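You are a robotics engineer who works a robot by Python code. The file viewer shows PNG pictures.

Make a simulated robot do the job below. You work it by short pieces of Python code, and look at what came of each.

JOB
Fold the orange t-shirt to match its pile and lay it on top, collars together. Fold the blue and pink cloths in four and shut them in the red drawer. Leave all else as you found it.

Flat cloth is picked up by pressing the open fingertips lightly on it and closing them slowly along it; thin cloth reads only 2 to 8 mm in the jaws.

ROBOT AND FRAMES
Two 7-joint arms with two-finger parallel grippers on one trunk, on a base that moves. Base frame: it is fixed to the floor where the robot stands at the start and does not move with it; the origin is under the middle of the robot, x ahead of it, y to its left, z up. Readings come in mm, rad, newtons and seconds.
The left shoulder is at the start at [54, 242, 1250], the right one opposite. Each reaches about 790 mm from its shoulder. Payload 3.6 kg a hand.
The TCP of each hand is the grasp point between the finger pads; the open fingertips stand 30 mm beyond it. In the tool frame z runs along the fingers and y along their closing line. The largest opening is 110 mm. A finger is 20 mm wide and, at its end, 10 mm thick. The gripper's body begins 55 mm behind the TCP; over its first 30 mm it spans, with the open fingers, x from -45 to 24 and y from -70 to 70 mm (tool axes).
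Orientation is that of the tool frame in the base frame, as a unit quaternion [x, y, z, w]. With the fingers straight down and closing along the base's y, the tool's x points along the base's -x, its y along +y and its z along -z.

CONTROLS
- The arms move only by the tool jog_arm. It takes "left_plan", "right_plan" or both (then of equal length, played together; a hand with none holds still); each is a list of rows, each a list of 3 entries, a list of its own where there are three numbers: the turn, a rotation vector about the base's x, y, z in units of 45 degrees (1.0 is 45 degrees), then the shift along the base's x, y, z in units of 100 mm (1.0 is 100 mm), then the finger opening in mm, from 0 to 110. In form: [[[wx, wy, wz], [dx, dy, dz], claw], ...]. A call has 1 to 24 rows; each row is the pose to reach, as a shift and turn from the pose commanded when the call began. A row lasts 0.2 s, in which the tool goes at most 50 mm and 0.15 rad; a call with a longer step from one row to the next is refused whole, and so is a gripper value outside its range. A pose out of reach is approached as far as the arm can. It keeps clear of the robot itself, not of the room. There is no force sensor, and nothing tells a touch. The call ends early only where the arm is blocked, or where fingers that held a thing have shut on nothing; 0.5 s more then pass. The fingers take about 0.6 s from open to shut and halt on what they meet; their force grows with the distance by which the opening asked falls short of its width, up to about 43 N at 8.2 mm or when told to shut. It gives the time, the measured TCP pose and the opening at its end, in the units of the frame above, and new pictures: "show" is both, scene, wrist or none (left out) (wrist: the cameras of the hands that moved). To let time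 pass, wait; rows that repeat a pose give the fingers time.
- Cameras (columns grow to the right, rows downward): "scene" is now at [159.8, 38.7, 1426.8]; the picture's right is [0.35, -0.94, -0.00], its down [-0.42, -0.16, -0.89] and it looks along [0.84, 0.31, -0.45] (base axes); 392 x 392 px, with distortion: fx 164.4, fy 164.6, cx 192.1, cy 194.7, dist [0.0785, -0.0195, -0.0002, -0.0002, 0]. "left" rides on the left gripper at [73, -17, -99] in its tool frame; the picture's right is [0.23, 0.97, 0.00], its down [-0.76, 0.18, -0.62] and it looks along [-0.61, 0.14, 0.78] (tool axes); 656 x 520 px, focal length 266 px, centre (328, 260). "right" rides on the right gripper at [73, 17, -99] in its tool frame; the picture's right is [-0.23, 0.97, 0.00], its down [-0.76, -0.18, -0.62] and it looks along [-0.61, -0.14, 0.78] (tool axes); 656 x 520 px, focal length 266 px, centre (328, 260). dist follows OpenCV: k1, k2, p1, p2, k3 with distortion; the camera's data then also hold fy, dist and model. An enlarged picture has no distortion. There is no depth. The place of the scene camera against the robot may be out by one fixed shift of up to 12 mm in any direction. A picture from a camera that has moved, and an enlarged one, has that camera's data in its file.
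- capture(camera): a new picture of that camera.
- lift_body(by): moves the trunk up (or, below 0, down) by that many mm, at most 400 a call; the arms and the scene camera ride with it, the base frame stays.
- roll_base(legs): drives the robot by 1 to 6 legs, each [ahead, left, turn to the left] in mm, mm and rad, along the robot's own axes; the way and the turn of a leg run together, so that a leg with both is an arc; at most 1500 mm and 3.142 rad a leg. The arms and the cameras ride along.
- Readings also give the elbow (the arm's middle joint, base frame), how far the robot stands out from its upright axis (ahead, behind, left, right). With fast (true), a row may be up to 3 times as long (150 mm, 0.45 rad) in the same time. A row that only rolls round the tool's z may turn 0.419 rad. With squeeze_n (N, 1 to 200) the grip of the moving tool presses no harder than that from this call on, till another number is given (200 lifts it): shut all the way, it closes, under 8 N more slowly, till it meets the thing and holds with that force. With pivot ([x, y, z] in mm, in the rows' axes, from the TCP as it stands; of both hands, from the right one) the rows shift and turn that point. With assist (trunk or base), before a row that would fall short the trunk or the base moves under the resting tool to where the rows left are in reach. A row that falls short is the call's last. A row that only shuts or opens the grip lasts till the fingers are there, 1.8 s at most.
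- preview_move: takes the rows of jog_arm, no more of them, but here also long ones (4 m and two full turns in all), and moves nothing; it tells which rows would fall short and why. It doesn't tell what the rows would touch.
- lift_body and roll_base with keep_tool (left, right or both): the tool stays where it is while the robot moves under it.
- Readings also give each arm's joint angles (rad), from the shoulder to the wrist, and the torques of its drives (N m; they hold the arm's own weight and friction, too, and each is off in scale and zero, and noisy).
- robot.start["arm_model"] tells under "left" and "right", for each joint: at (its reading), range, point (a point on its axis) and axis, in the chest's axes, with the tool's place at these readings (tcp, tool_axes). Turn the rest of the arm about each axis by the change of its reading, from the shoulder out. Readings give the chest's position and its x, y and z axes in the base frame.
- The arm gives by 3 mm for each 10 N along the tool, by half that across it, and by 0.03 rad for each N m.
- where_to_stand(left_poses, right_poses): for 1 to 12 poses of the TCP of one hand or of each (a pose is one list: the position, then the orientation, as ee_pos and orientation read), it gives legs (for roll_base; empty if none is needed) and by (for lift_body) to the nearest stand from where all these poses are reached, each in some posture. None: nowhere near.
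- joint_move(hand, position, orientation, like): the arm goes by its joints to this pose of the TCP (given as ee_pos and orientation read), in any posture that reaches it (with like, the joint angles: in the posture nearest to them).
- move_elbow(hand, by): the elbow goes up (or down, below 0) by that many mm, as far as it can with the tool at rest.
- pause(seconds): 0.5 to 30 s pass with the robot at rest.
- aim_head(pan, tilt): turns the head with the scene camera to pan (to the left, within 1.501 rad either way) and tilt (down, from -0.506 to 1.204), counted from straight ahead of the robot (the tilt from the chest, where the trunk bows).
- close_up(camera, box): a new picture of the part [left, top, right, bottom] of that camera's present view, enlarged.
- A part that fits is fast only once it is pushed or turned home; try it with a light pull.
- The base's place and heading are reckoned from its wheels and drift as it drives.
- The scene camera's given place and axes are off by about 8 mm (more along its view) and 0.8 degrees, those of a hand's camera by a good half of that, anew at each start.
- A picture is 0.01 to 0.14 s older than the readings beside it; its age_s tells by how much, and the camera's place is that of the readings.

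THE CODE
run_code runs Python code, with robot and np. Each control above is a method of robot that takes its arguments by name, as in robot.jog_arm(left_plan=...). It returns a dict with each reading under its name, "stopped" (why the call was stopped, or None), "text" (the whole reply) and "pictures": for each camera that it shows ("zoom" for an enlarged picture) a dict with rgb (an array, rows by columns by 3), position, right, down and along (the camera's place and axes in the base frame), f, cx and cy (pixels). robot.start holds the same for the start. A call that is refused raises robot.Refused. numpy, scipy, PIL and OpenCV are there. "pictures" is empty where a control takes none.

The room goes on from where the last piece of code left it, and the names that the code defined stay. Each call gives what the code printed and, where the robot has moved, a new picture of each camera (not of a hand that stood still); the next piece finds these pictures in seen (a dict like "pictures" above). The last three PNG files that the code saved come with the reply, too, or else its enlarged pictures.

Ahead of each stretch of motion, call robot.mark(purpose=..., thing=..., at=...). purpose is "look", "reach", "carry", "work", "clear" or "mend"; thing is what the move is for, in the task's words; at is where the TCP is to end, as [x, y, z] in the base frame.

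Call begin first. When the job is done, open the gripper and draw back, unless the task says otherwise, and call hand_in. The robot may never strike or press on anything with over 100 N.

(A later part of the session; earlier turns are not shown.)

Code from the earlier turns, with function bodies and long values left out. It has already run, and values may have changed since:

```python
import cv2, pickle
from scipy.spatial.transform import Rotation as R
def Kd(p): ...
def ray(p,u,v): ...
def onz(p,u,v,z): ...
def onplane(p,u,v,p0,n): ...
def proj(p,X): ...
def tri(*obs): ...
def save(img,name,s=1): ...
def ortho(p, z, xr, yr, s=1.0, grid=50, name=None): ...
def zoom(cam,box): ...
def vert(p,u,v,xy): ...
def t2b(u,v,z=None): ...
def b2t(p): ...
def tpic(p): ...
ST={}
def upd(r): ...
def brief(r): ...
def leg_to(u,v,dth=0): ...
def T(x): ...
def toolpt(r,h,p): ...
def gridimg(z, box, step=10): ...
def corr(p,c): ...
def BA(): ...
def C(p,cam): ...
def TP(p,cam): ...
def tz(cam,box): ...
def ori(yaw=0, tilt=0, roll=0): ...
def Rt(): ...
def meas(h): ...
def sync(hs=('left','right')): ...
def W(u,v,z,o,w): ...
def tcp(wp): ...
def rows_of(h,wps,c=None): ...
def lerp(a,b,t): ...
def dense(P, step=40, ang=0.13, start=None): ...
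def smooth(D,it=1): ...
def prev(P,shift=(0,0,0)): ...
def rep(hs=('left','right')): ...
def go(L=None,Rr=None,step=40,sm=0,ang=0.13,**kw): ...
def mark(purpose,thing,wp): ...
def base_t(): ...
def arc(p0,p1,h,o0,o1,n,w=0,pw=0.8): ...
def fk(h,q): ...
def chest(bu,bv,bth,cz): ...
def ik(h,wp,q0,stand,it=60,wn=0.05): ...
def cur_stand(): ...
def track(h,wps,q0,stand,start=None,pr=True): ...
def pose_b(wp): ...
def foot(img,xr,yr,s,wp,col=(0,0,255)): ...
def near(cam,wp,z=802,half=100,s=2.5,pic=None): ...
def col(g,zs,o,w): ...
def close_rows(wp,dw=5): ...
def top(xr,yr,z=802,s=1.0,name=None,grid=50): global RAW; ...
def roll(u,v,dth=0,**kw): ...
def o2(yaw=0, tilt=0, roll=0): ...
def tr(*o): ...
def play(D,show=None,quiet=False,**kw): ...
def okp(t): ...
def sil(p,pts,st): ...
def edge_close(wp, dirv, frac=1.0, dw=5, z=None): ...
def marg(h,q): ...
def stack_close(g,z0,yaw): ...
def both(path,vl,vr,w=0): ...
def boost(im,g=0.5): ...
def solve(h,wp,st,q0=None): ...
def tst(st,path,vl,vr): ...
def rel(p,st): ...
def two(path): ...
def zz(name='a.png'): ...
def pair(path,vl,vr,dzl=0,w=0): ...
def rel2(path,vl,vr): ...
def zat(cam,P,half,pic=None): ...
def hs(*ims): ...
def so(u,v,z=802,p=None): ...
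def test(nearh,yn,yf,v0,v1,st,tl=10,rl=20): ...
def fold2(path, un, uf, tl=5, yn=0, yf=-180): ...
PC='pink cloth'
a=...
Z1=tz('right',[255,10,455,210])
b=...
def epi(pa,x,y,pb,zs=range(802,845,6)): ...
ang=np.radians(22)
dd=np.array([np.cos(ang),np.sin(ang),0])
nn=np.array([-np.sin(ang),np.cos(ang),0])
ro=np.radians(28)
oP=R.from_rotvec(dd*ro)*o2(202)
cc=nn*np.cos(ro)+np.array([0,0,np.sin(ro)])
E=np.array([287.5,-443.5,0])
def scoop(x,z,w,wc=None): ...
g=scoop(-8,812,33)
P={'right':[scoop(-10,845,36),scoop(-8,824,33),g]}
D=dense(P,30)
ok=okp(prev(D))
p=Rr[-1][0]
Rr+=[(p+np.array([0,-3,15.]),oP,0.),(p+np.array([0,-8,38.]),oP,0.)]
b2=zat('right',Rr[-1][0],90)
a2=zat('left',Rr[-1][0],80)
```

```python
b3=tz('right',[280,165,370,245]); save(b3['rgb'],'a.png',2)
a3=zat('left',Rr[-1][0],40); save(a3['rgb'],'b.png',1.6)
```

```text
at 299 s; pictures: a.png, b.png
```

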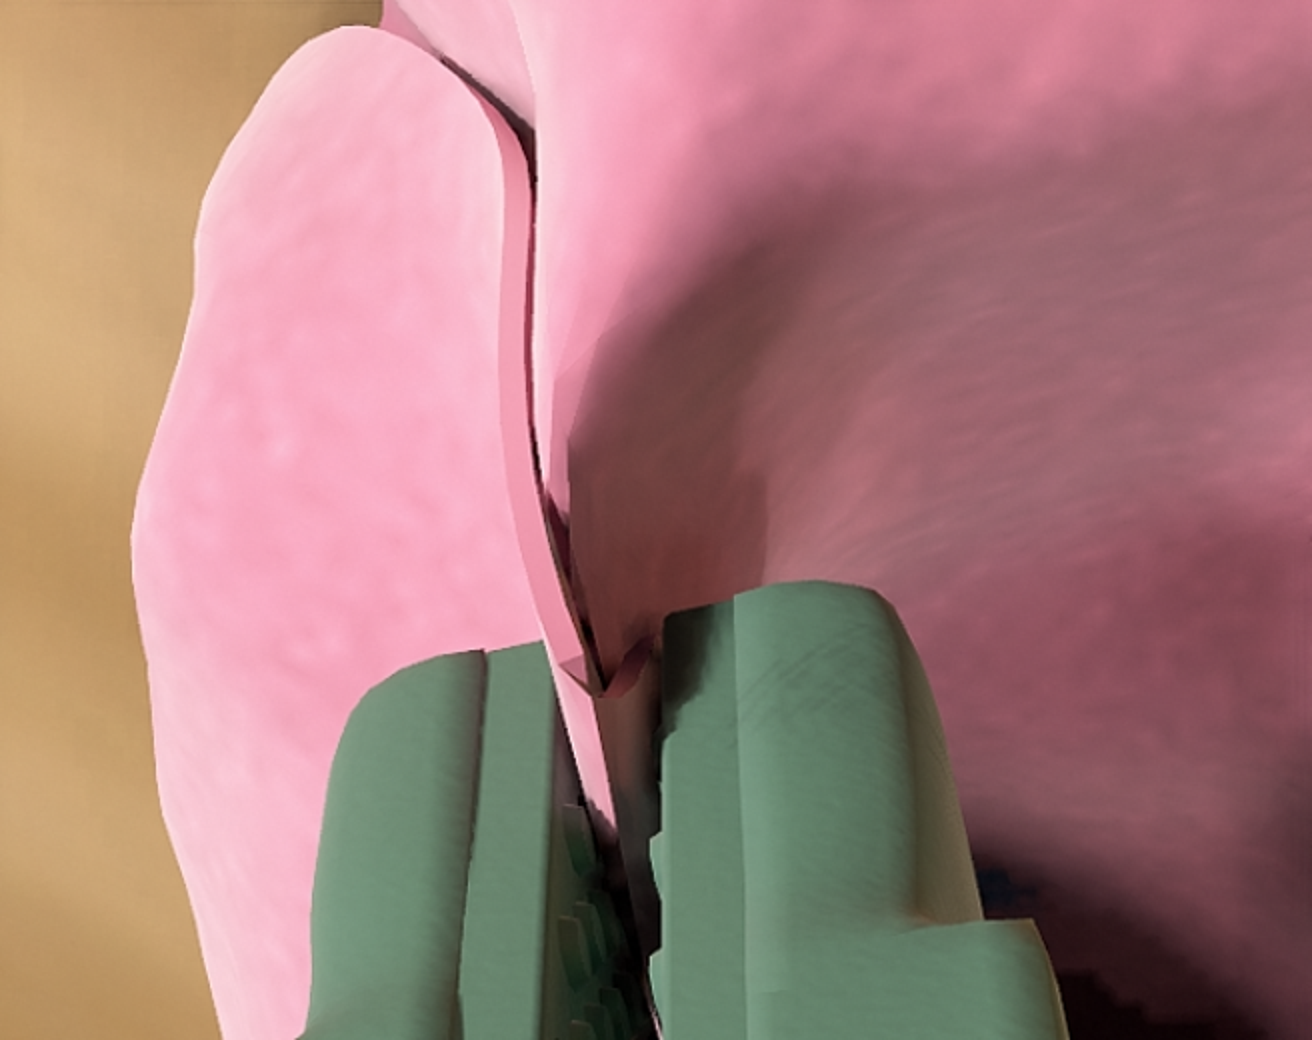

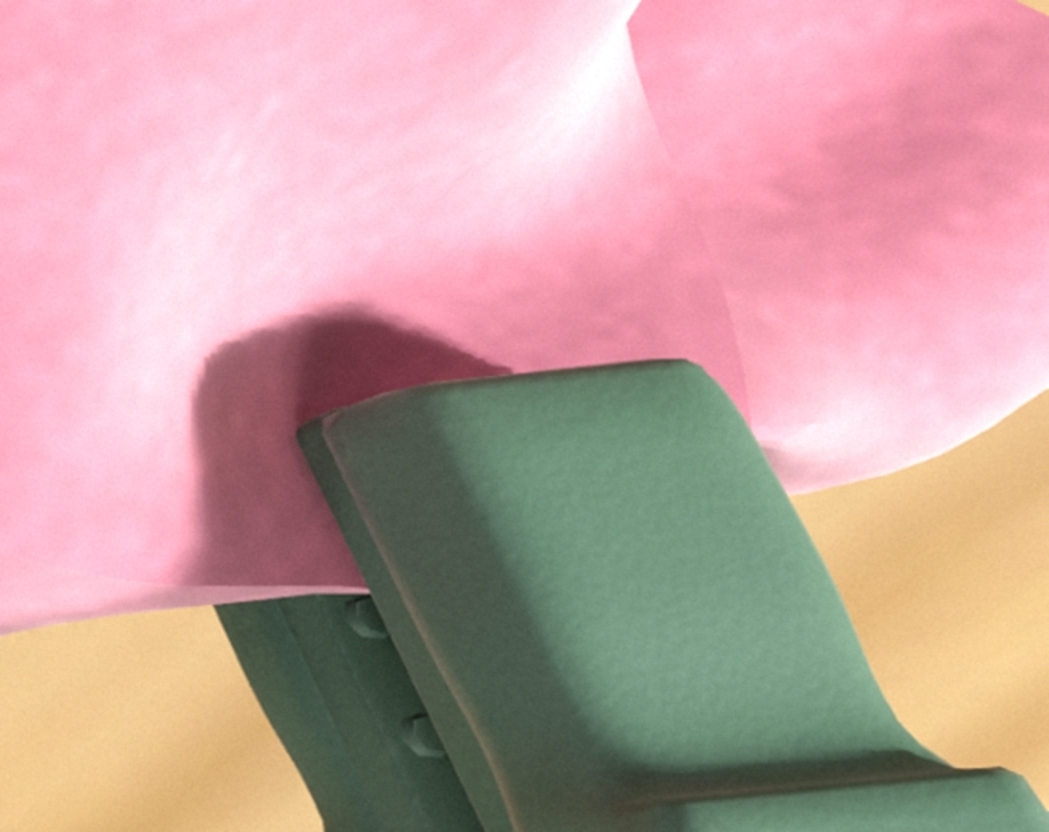

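```python
def oL(y,ro=0,t=0): return R.from_euler('y',-t,degrees=True)*R.from_euler('x',ro,degrees=True)*o2(y)
oR1=R.from_rotvec(dd*np.radians(15))*o2(180)
P={'left':[W(78,-405,915,oL(-130),0),W(100,-340,975,oL(-185,-10),0),W(125,-285,1040,oL(-232,-22),0),W(150,-255,1095,oL(-270,-30,4),0)],
   'right':[W(280,-445,905,oR1,0),W(260,-465,975,o2(150,0,6),0),W(215,-478,1040,o2(118,2,0),0),W(150,-478,1095,o2(90,4),0)]}
print([round(np.linalg.norm(a_[0]-b_[0])) for a_,b_ in zip(P['left'],P['right'])])
D=smooth(dense(P,30,0.14)); print(len(D['left']))
ok=okp(prev(P))
for h in P: track(h,P[h],ST[h+'_joint angles'],cur_stand())
```

```text
[206, 203, 213, 223]
25
left hand would fall short: row 4 (row 4: joint 5 at its end (1 is at the shoulder); short by 32.0 mm and 2.793 rad; another posture of the arm reaches the last pose; with assist the robot looks for a place from which the rows are in reach)
   [  78. -405.  915.] [ 1.97  0.1  -1.59  1.95  2.3  -1.82  0.15] err 0 0.0 elb [ 129. -120. 1149.]
   [ 100. -340.  975.] [ 1.81  0.4  -1.24  2.11  2.42 -2.07 -0.8 ] err 0 0.0 elb [ 118.  -25. 1107.]
   [ 125. -285. 1040.] [ 1.63  0.56 -0.83  2.11  2.63 -2.28 -1.66] err 0 0.0 elb [  94.   27. 1070.]
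   [ 150. -255. 1095.] [ 1.56  0.54 -0.54  2.02  2.79 -2.52 -2.26] err 0 0.0 elb [  93.   26. 1056.]
   [ 280. -445.  905.] [ 1.43  0.32 -0.89  1.42  2.26 -2.43 -1.26] err 0 0.0 elb [ 109. -682. 1004.]
   [ 260. -465.  975.] [ 1.74  0.44 -1.16  1.57  2.44 -2.36 -0.61] err 0 0.0 elb [ 114. -714. 1088.]
   [ 215. -478. 1040.] [ 2.08  0.51 -1.41  1.71  2.65 -2.28  0.01] err 0 0.0 elb [  94. -732. 1180.]
   [ 150. -478. 1095.] [ 2.38  0.57 -1.54  1.87  2.82 -2.14  0.52] err 0 0.0 elb [  53. -748. 1251.]
at 299 s; pictures: scene
```

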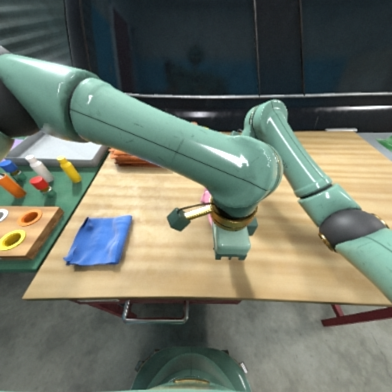

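```python
P['left'][2]=W(128,-285,1040,oL(-232,-22,7),0);P['left'][3]=W(155,-255,1090,oL(-270,-30,13),0)
P['right'][2]=W(215,-478,1040,o2(118,7,0),0);P['right'][3]=W(155,-478,1090,o2(90,13),0)
ok=okp(prev({h:P[h][:3] for h in P}))
D=smooth(dense(P,30,0.135)); print(len(D['left']))
if ok:
    mark('work',PC,P['left'][-1])
    r=play(D,show='wrist')
    c=zat('scene',(150,-365,970),80); save(c['rgb'],'c.png',2.5)
```

```text
every row is in reach
27
left tip [ 154.6 -255.8 1089.8] err [-0.4 -0.8 -0.2] rot [-0.3 -0.1 -0.4] w 2.8 tq [14.23, 1.78, 5.55, -1.71, -0.44, -0.53, -0.09] elb [  85.   42. 1055.]
right tip [ 153.9 -477.  1090.4] err [-1.1  1.   0.4] rot [ 0.3 -0.3  0.1] w 3.0 tq [11.53, 0.94, 5.36, -3.96, -0.2, -0.92, 0.06] elb [  53. -757. 1246.]
at 306 s; pictures: scene, right, left, c.png
```

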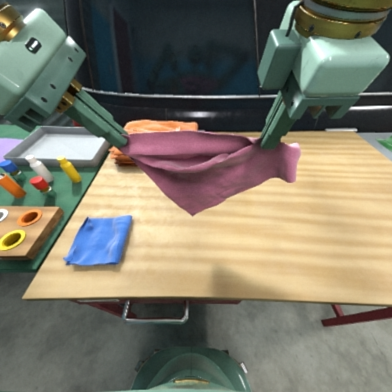

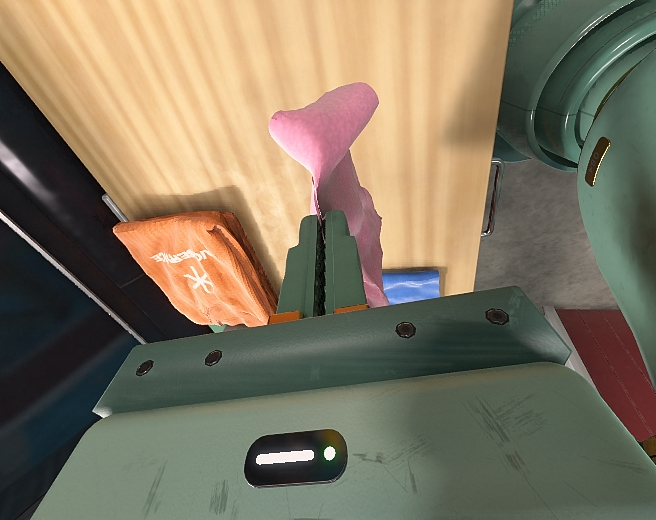

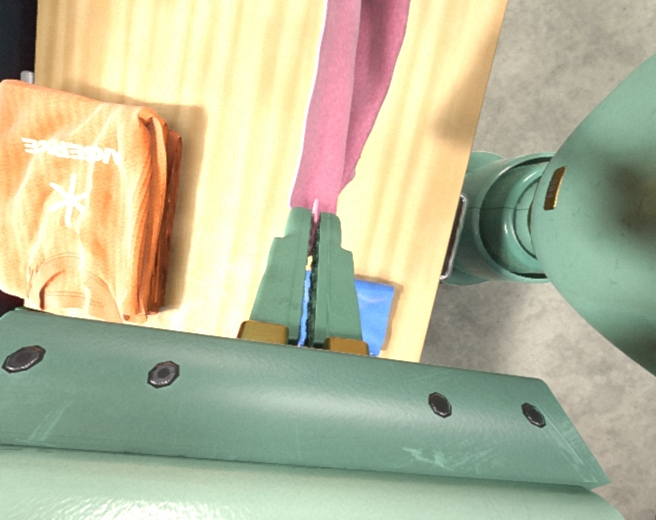

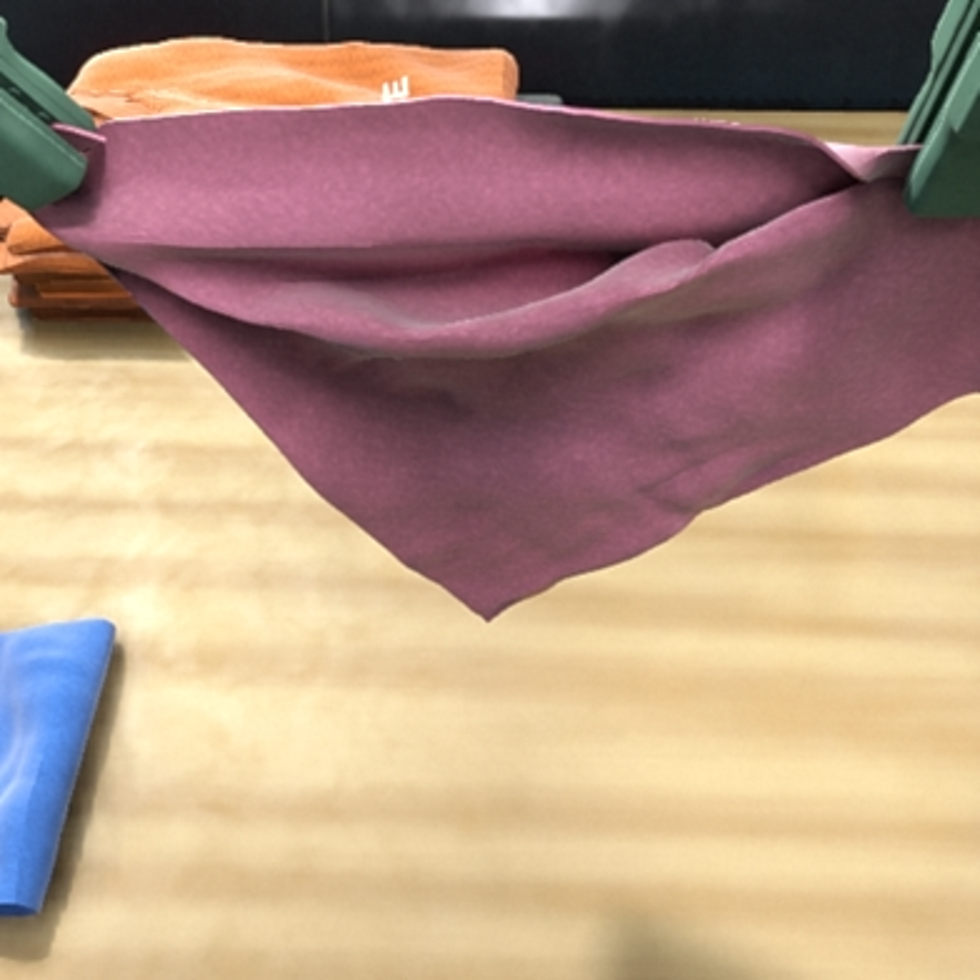

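```python
print([np.round(onplane(c,488/2.5,622/2.5,(u,0,0),np.array([1,0,0.])),0) for u in (110,130,150,170)])
path=[(140,1040,10),(140,1005,8),(185,965,5),(240,920,2),(295,880,0)]
P={'left':[W(u,-255,z,oL(-270,-30,t),0) for u,z,t in path],'right':[W(u,-478,z,o2(90,t),0) for u,z,t in path]}
D=smooth(dense(P,22)); print(len(D['left'])); ok=okp(prev(D))
```

```text
[array([ 110., -364.,  951.]), array([ 130., -364.,  922.]), array([ 150., -364.,  893.]), array([ 170., -364.,  864.])]
16
every row is in reach
at 306 s; pictures: scene
```

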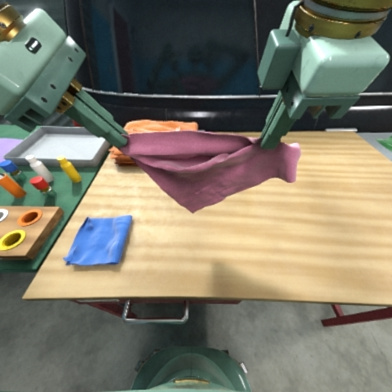

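```python
path=[(135,1040,10),(135,1008,8),(180,972,5),(235,925,2),(290,878,0)]
P={'left':[W(u,-255,z,oL(-270,-30,t),0) for u,z,t in path],'right':[W(u,-478,z,o2(90,t),0) for u,z,t in path]}
D=smooth(dense(P,22)); ok=okp(prev(D))
if ok:
    mark('mend',PC,P['right'][-1])
    r=play(D,quiet=True)
    D2={'right':[W(290,-478,876,o2(90,0),20),W(290,-478,880,o2(90,0),36),W(280,-474,905,o2(82,0),38),W(235,-450,925,o2(62,0),38),W(170,-410,915,o2(40,0),38)]}
    D2=dense(D2,35); r=play(D2,show='wrist')
    img=top((60,400),(-600,-200),z=804,s=2.4,name='top.png')
```

```text
every row is in reach
right tip [ 168.9 -410.1  914.8] err [-1.1 -0.1 -0.2] rot [-0.4  0.2 -0.2] w 38.9 tq [13.65, 0.85, 8.09, -1.47, 0.19, -0.07, 0.04] elb [ 114. -691. 1168.]
at 312 s; pictures: scene, right, left, top.png
```

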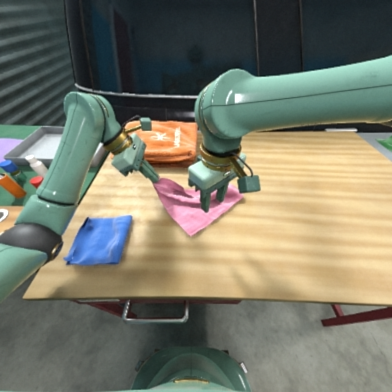

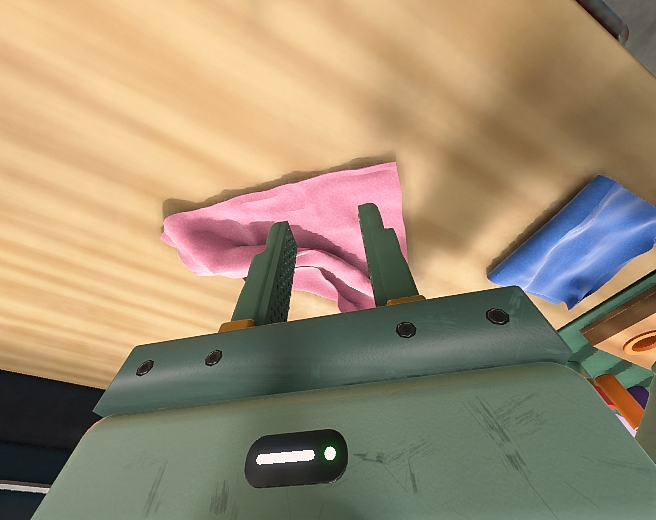

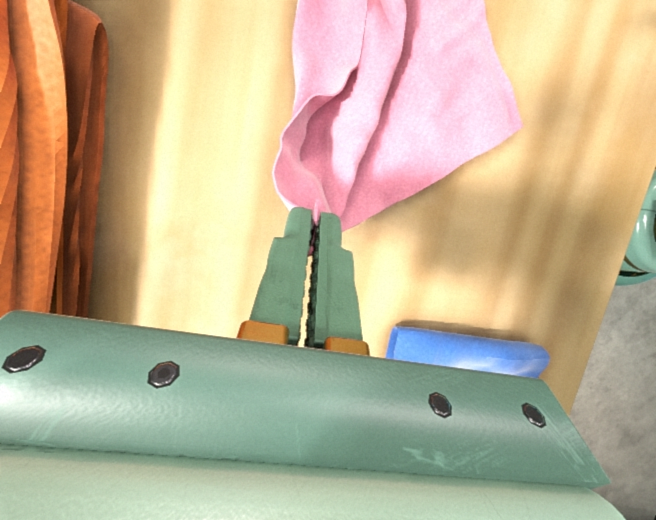

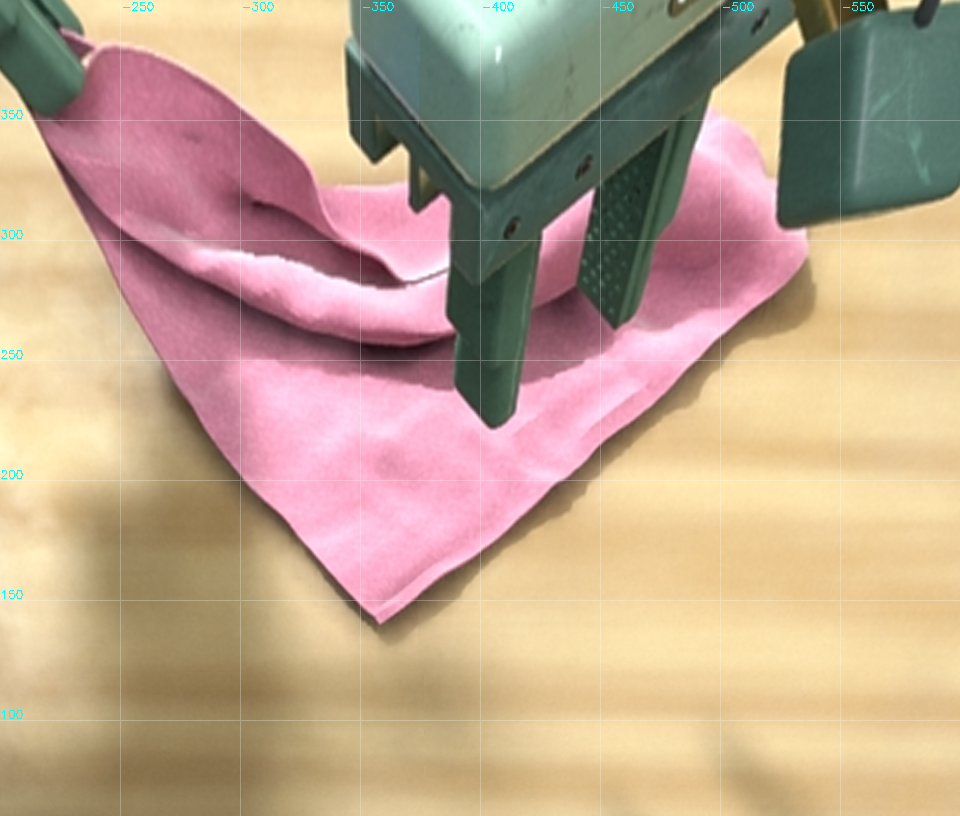

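```python
rep()
pr=TP(seen['right'],'right');pl=TP(seen['left'],'left');ps=TP(seen['scene'],'scene')
Ap=tr((pr,396,162),(pl,521,126)); print(np.round(onz(pr,396,162,803),1),np.round(onz(pr,405,235,803),1))
def lean(yaw,toward,deg):
    t=np.array([toward[0],toward[1],0.]);t/=np.linalg.norm(t)
    return R.from_rotvec(np.cross([0,0,-1.],t)*np.radians(deg))*o2(yaw)
n=np.array([0.676,-0.737,0]);oA=lean(43,n,3)
g=W(155.7,-355.5,799.6,oA,35)
D=smooth(dense({'right':[W(158,-362,860,oA,35),W(155.7,-355.5,826,oA,35)]},35))
ok=okp(prev(D))
if ok:
    mark('reach',PC,g)
    r=play(D,show='wrist')
    save(near('right',g,z=803,half=60,s=5,pic=r['pictures']['right']),'a.png')
```

```text
left tip [ 290.2 -254.4  878.3] err [0.2 0.6 0.3] rot [ 0.  -0.1 -0.1] w 2.8 tq [17.72, 0.55, 4.37, 2.99, 0.23, 0.47, -0.04] elb [ 64. -51. 913.]
right tip [ 168.9 -410.1  914.8] err [-1.1 -0.1 -0.2] rot [-0.4  0.2 -0.2] w 38.9 tq [13.65, 0.85, 8.09, -1.47, 0.19, -0.07, 0.04] elb [ 114. -691. 1168.]
[ 139.5 -359.1  808.7] [1.3, 1.3]
[ 139.7 -356.1  803. ] [ 199.6 -301.6  803. ]
every row is in reach
right tip [ 154.7 -355.6  825.8] err [-1.  -0.1 -0.2] rot [-0.2  0.1  0.1] w 35.9 tq [14.17, 0.22, 8.1, -0.34, -0.06, 0.1, 0.0] elb [ 134. -628. 1112.]
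at 314 s; pictures: scene, right, a.png
```

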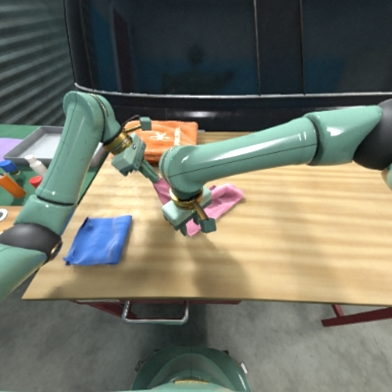

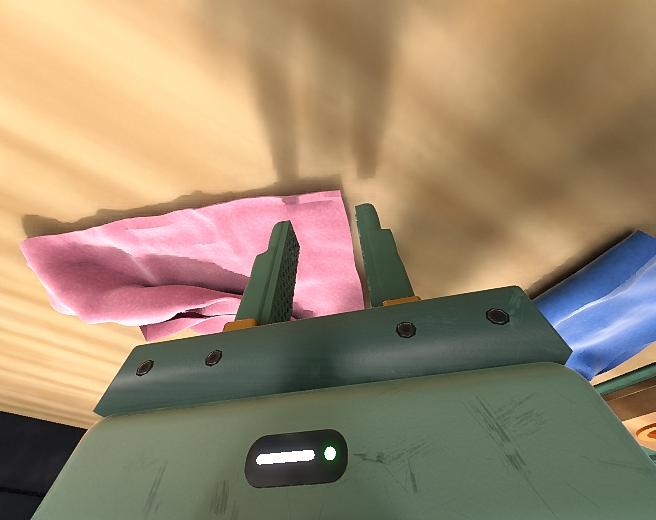

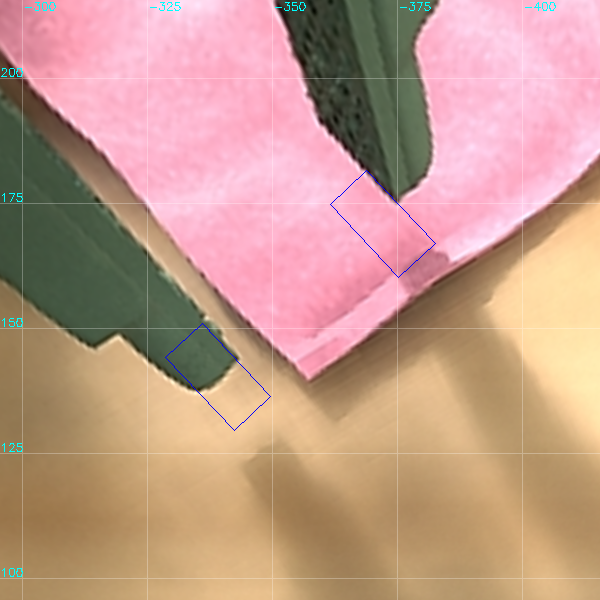

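```python
g=W(157.2,-354.5,799.6,oA,35)
Rr=[W(157.2,-354.5,811,oA,35),W(157.2,-354.5,803,oA,35),g,g]+edge_close(g,n,1.0,5)
p=Rr[-1][0]
Rr+=[W(p[0]+1,p[1],816,oA,0),W(p[0]+4,p[1]-2,840,oA,0)]
mark('work',PC,W(110,-485,1075,o2(90,8),0))
r=play({'right':Rr},show='wrist')
b=zat('right',Rr[-1][0],70); save(b['rgb'],'a.png')
```

```text
right tip [ 170.7 -367.8  840.6] err [-1.   0.1  0.6] rot [0.1 0.  0.1] w 1.8 tq [14.3, 0.73, 7.64, -0.63, 0.04, 0.01, 0.01] elb [ 132. -642. 1121.]
at 317 s; pictures: scene, right, a.png
```

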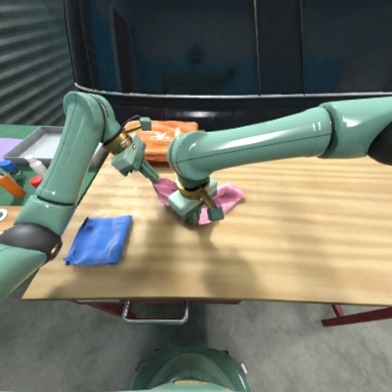

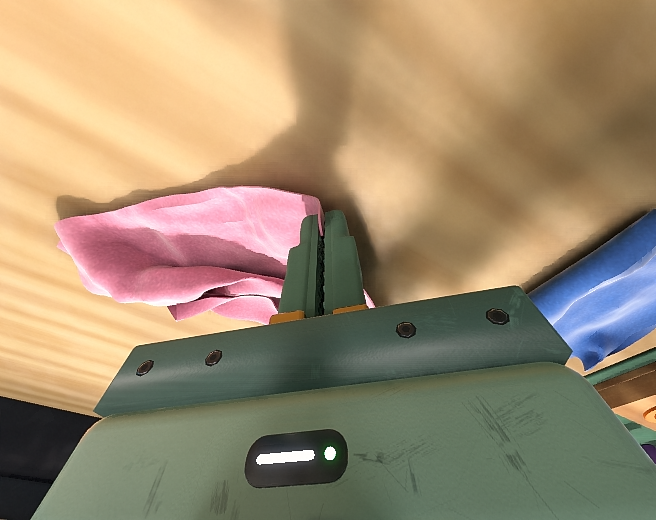

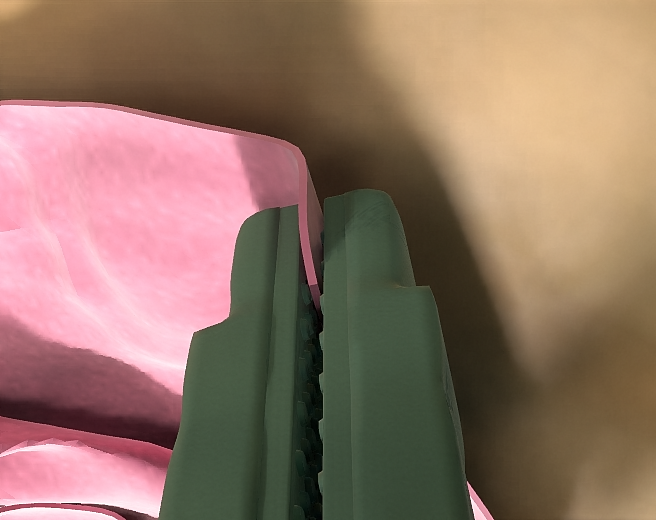

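```python
P={'left':[W(282,-258,915,oL(-235,-18),0),W(255,-262,965,oL(-185,-6),0),W(205,-265,1020,oL(-135,0,3),0),W(135,-265,1070,o2(-90,5),0)],
   'right':[W(190,-395,895,o2(52,2),0),W(200,-435,960,o2(66,2),0),W(180,-462,1020,o2(80,3),0),W(135,-472,1070,o2(90,5),0)]}
print([round(np.linalg.norm(a_[0]-b_[0])) for a_,b_ in zip(P['left'],P['right'])])
ok=okp(prev({h:P[h][:3] for h in P}))
D=smooth(dense(P,30,0.14)); print(len(D['left']))
if ok:
    r=play(D,show='wrist')
    c=zat('scene',(135,-365,960),80); save(c['rgb'],'c.png',2.5)
```

```text
[166, 182, 199, 207]
every row is in reach
25
left tip [ 135.2 -264.3 1069.6] err [ 0.2  0.7 -0.4] rot [ 0.2 -0.   0.1] w 2.8 tq [14.21, -0.91, 6.51, -5.11, -0.04, -0.09, -0.1] elb [  46.   15. 1267.]
right tip [ 134.6 -472.  1069.8] err [-0.4 -0.  -0.2] rot [-0.  -0.2  0.1] w 1.8 tq [11.64, -0.29, 7.0, -2.82, -0.16, -0.14, -0.09] elb [  63. -751. 1235.]
at 323 s; pictures: scene, right, left, c.png
```

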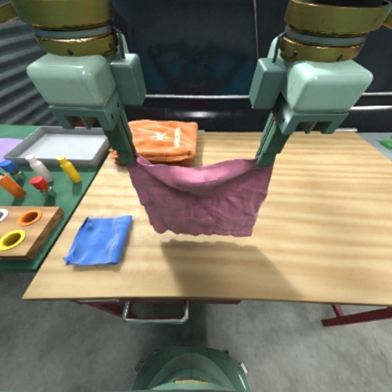

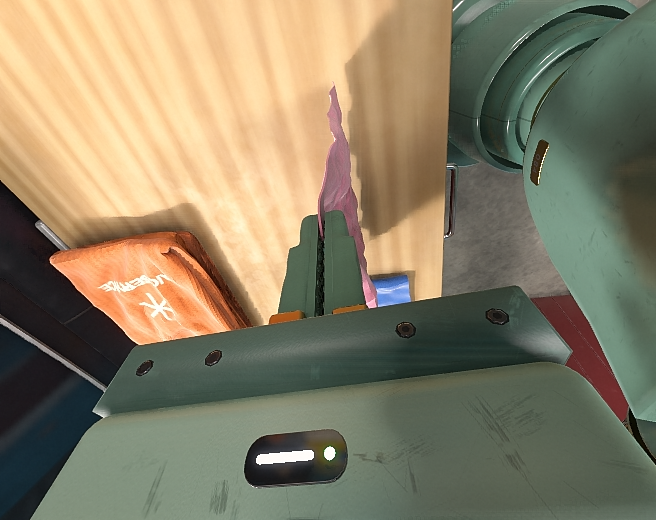

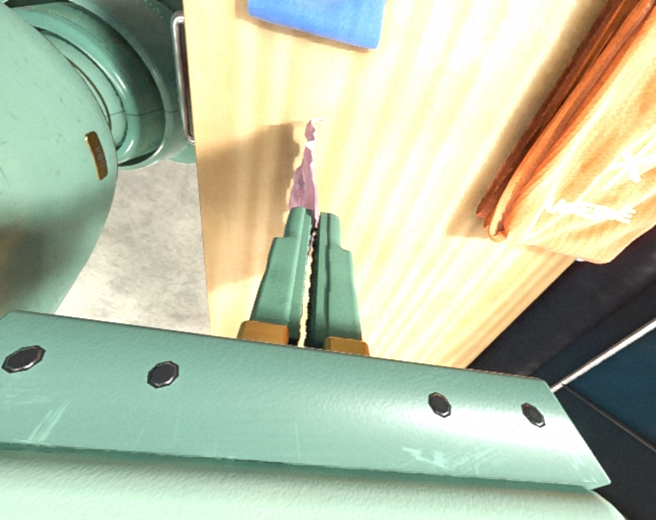

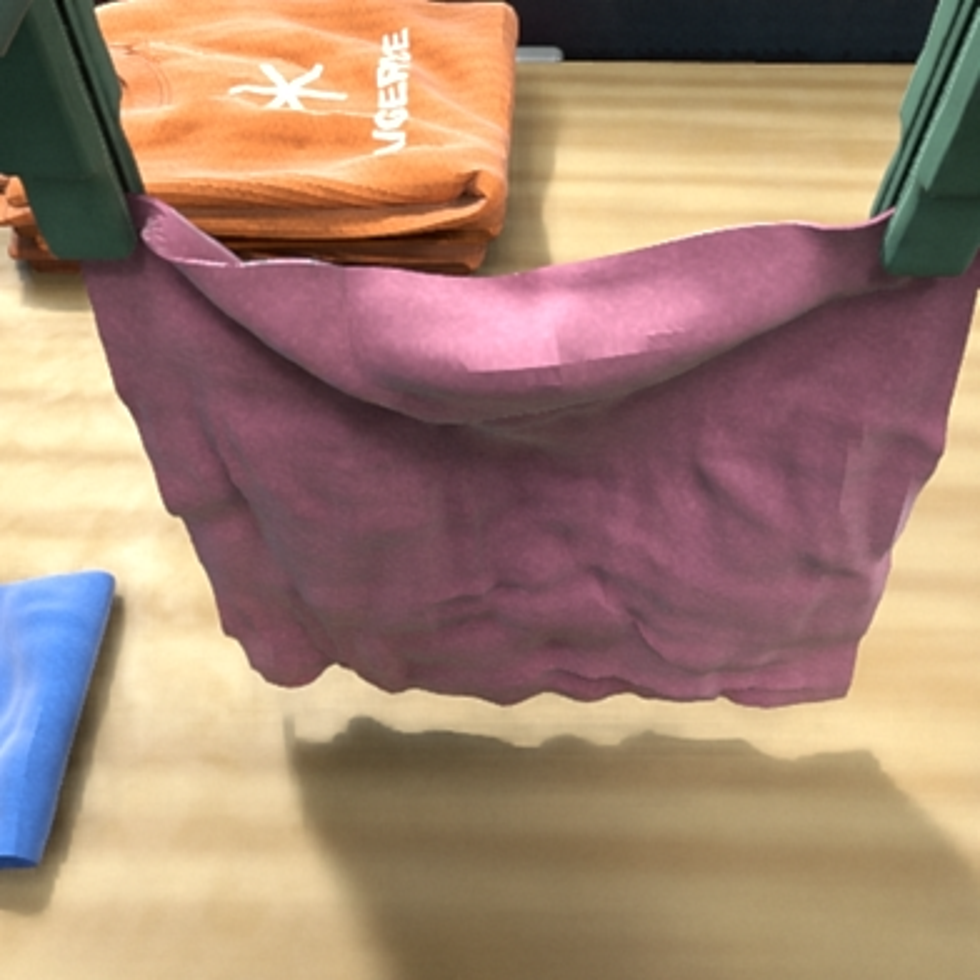

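```python
pl=TP(seen['left'],'left');pr=TP(seen['right'],'right')
tr((pl,320,120),(c,275/2.5,683/2.5)); tr((pr,334,84),(c,848/2.5,697/2.5))
pts=[(135,195),(235,262),(340,264),(480,276),(600,258),(700,232),(800,222),(895,212)]
Q=np.array([onplane(c,x/2.5,y/2.5,(135,0,0),np.array([1,0,0.])) for x,y in pts]);print(Q.round(),np.linalg.norm(np.diff(Q,axis=0),axis=1).sum())
a=tz('left',[270,100,370,230]);b=tz('right',[280,70,400,230]);save(hs(a['rgb'],b['rgb']),'a.png')
```

```text
[ 153.5 -266.9  799.1] [2.0, 2.0]
[ 136.7 -520.3  823.3] [1.3, 1.3]
[[ 135. -276. 1079.]
 [ 135. -297. 1058.]
 [ 135. -324. 1058.]
 [ 135. -361. 1054.]
 [ 135. -393. 1061.]
 [ 135. -418. 1069.]
 [ 135. -442. 1073.]
 [ 135. -465. 1076.]] 200.74069895479977
at 326 s; pictures: a.png
```

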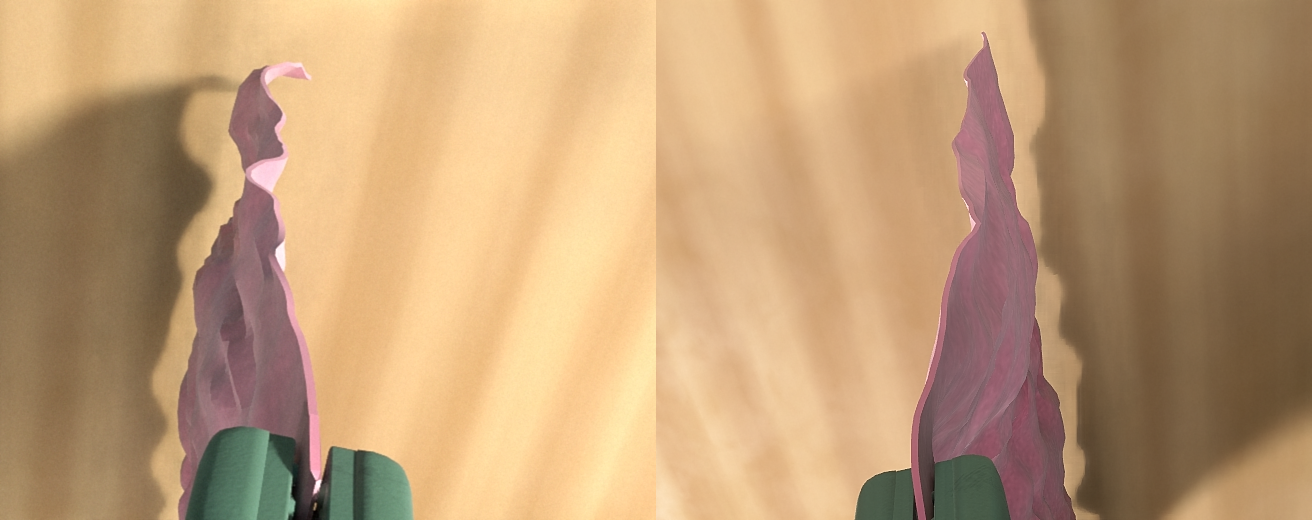

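```python
P={'left':[W(160,-258,1095,o2(-90,8),0),W(250,-256,1098,o2(-90,10),0),W(322,-256,1088,o2(-90,12),0)],
   'right':[W(160,-480,1083,o2(90,8),0),W(250,-486,1084,o2(90,10),0),W(322,-487,1074,o2(90,12),0)]}
D=smooth(dense(P,22)); ok=okp(prev(D))
if ok:
    mark('work',PC,P['left'][-1])
    r=play(D,show='wrist')
    c=zat('scene',(322,-375,960),60); save(c['rgb'],'c.png',2.5)
```

```text
every row is in reach
left tip [ 321.8 -255.3 1088.1] err [-0.2  0.7  0.1] rot [-0.   0.1  0. ] w 2.8 tq [18.0, 0.08, 6.62, -3.18, -0.39, 0.08, -0.05] elb [  94.  -43. 1230.]
right tip [ 321.3 -486.4 1074.3] err [-0.7  0.6  0.3] rot [-0.1 -0.1 -0. ] w 1.8 tq [15.94, 0.29, 7.32, -1.29, -0.17, 0.02, -0.02] elb [ 105. -700. 1191.]
at 329 s; pictures: scene, right, left, c.png
```

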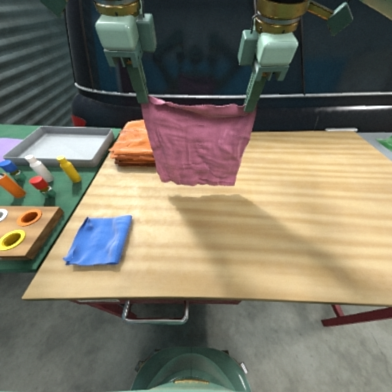

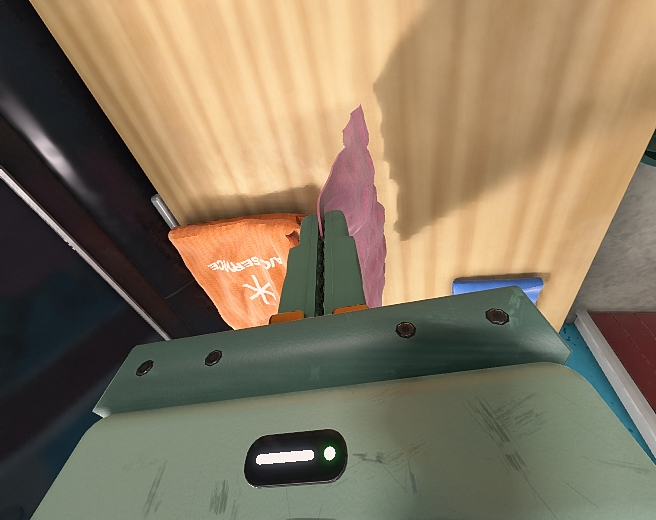

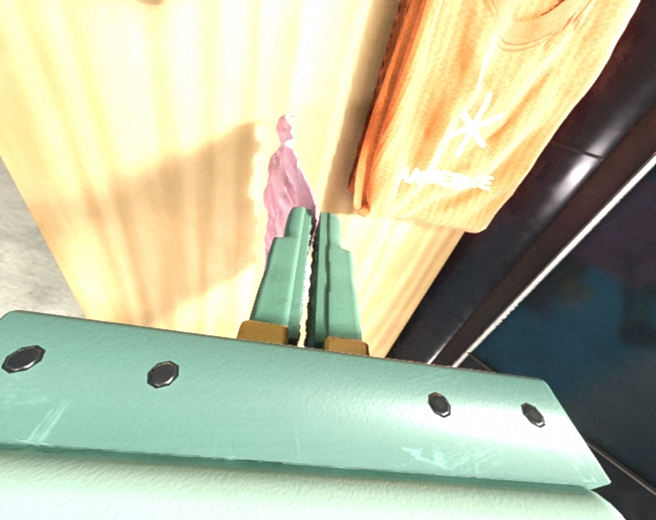

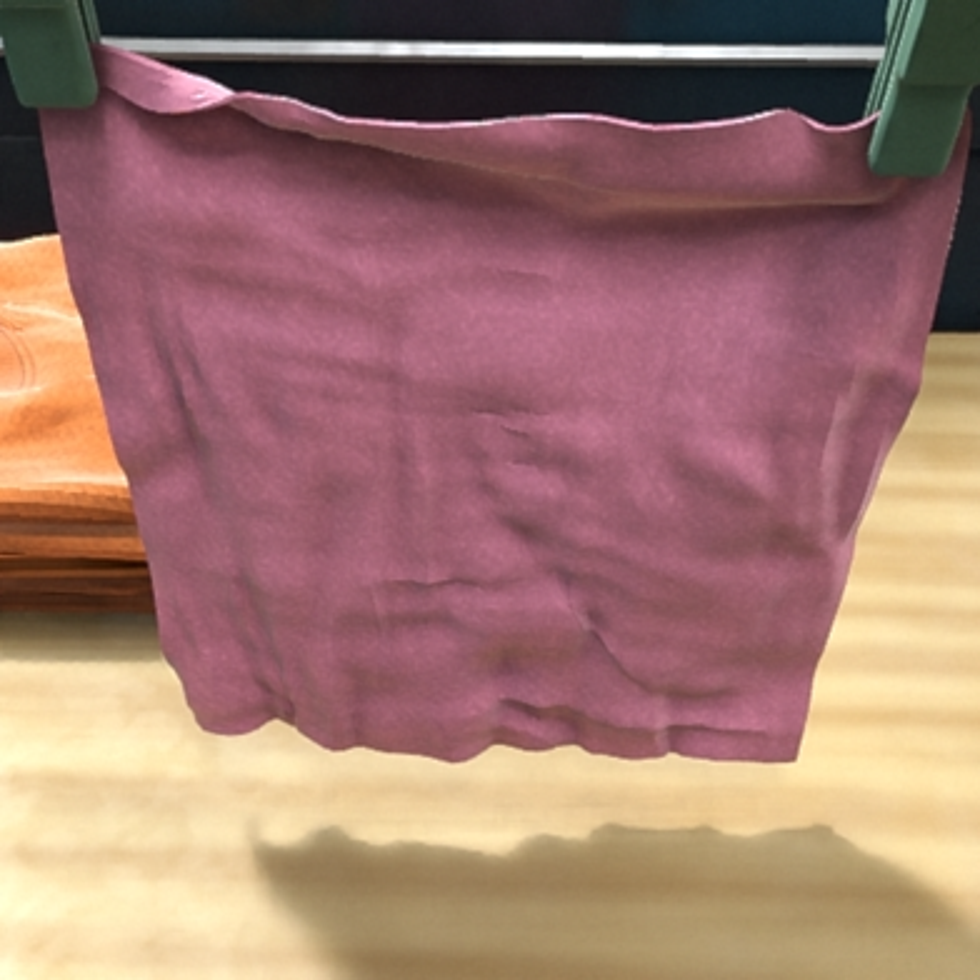

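```python
path=[(324,1056,11),(290,1028,9),(245,991,6),(200,957,4),(155,929,2),(112,911,0),(85,904,0)]
P={'left':[W(u,-253,z+8,o2(-90,t),0) for u,z,t in path],'right':[W(u,-490,z,o2(90,t),0) for u,z,t in path]}
D=dense(P,22); ok=okp(prev(D));print(len(D['left']))
if ok:
    mark('work',PC,P['left'][-1])
    r=play(D,show='wrist')
    img=top((60,380),(-560,-180),z=802,s=2.4,name='top.png')
```

```text
every row is in reach
18
left tip [  84.8 -252.5  911.8] err [-0.2  0.5 -0.2] rot [ 0.2 -0.   0. ] w 2.8 tq [13.84, -0.92, 6.41, -2.45, 0.0, -0.09, -0.1] elb [  82.   34. 1171.]
right tip [  84.5 -489.4  904. ] err [-0.5  0.6  0. ] rot [ 0.1 -0.2 -0.1] w 1.8 tq [11.97, -0.04, 6.71, -0.61, 0.13, -0.02, 0.01] elb [  83. -779. 1117.]
at 335 s; pictures: scene, right, left, top.png
```

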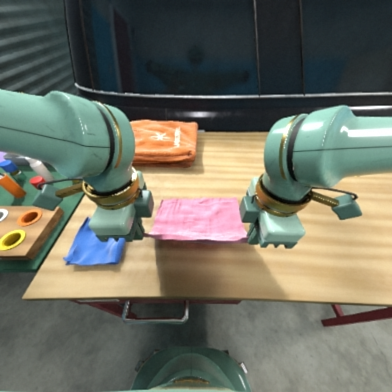

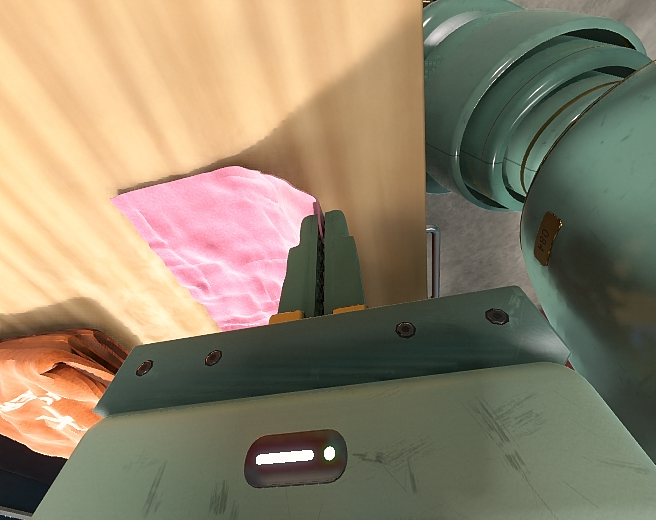

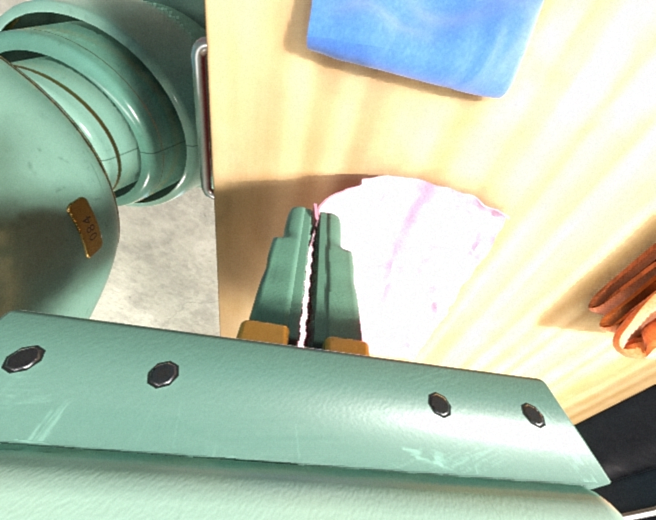

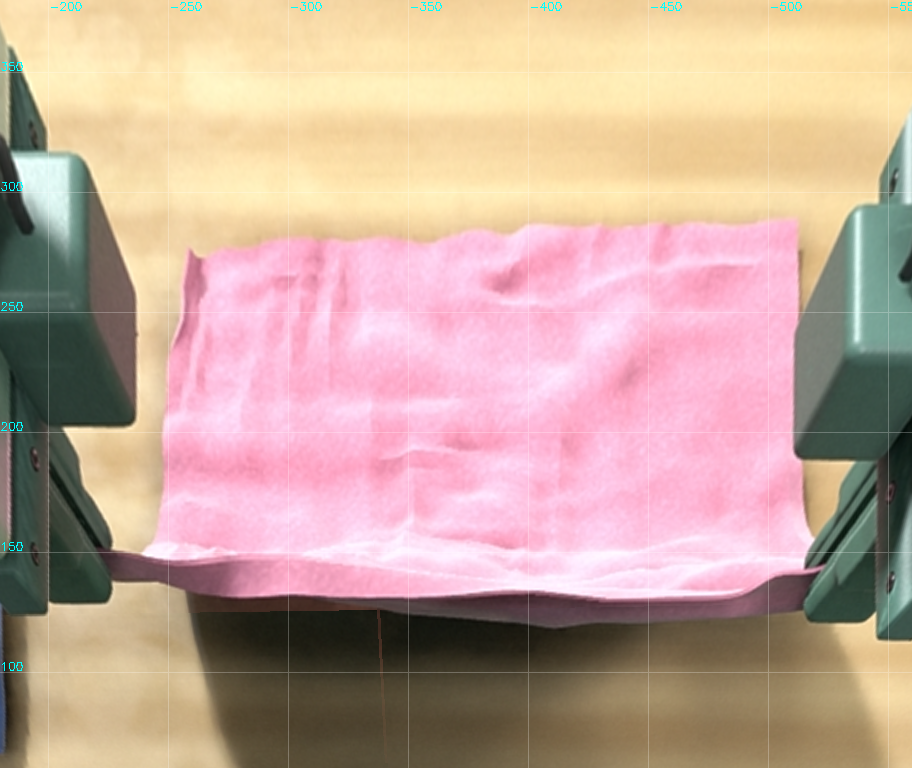

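```python
ps=TP(seen['scene'],'scene');pl=TP(seen['left'],'left');pr=TP(seen['right'],'right')
cl=tr((pl,507,217),so(276,-258.5)); cr=tr((pr,111,199),so(289,-511.5))
def rel3(path):
    return {'left':[W(ul,vl,zl,o2(-90,t),w) for ul,ur,vl,vr,zl,zr,t,w in path],'right':[W(ur,vr,zr,o2(90,t),w) for ul,ur,vl,vr,zl,zr,t,w in path]}
pa=[(118,122,-256,-493,922,914,-2,0),(152,160,-259,-496,918,910,-6,0),(186,194,-261,-498,897,891,-11,0),(214,222,-262,-499,871,867,-16,0),(235,244,-262,-499,846,844,-20,0)]
pb=[(247,256,-262,-499,827,827,-22,0),(257,266,-262,-499,812,813,-22,0),(262,271,-262,-499,817,818,-22,18),(285,294,-262,-499,830,831,-22,18),(292,300,-262,-499,850,850,-16,22)]
ok=okp(prev(rel3(pa+pb)))
if ok:
    D=dense(rel3(pa),18)
    mark('work',PC,W(257,-262,812,o2(-90,-22),0))
    r=play(D,show='wrist')
    a=zat('left',(220,-255,815),130); b=zat('right',(225,-505,815),130)
    save(hs(a['rgb'],b['rgb']),'a.png')
    img=top((100,340),(-560,-200),z=804,s=2.5,name='top.png')
```

```text
[ 261.3 -262.5  816.3] [2.2, 2.2]
[ 285.8 -510.1  807.1] [0.9, 0.9]
every row is in reach
left tip [ 234.4 -261.9  846.7] err [-0.6  0.1  0.7] rot [ 0.1 -0.1 -0.1] w 2.8 tq [19.98, -0.13, 7.14, -1.63, 0.02, -0.01, -0.08] elb [ 125.  -44. 1100.]
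right tip [ 243.4 -498.9  844.2] err [-0.6  0.1  0.2] rot [ 0.  -0.2 -0. ] w 1.8 tq [16.97, -0.25, 7.22, 0.13, 0.37, -0.06, -0.04] elb [ 117. -707. 1068.]
at 338 s; pictures: scene, right, left, a.png, top.png
```

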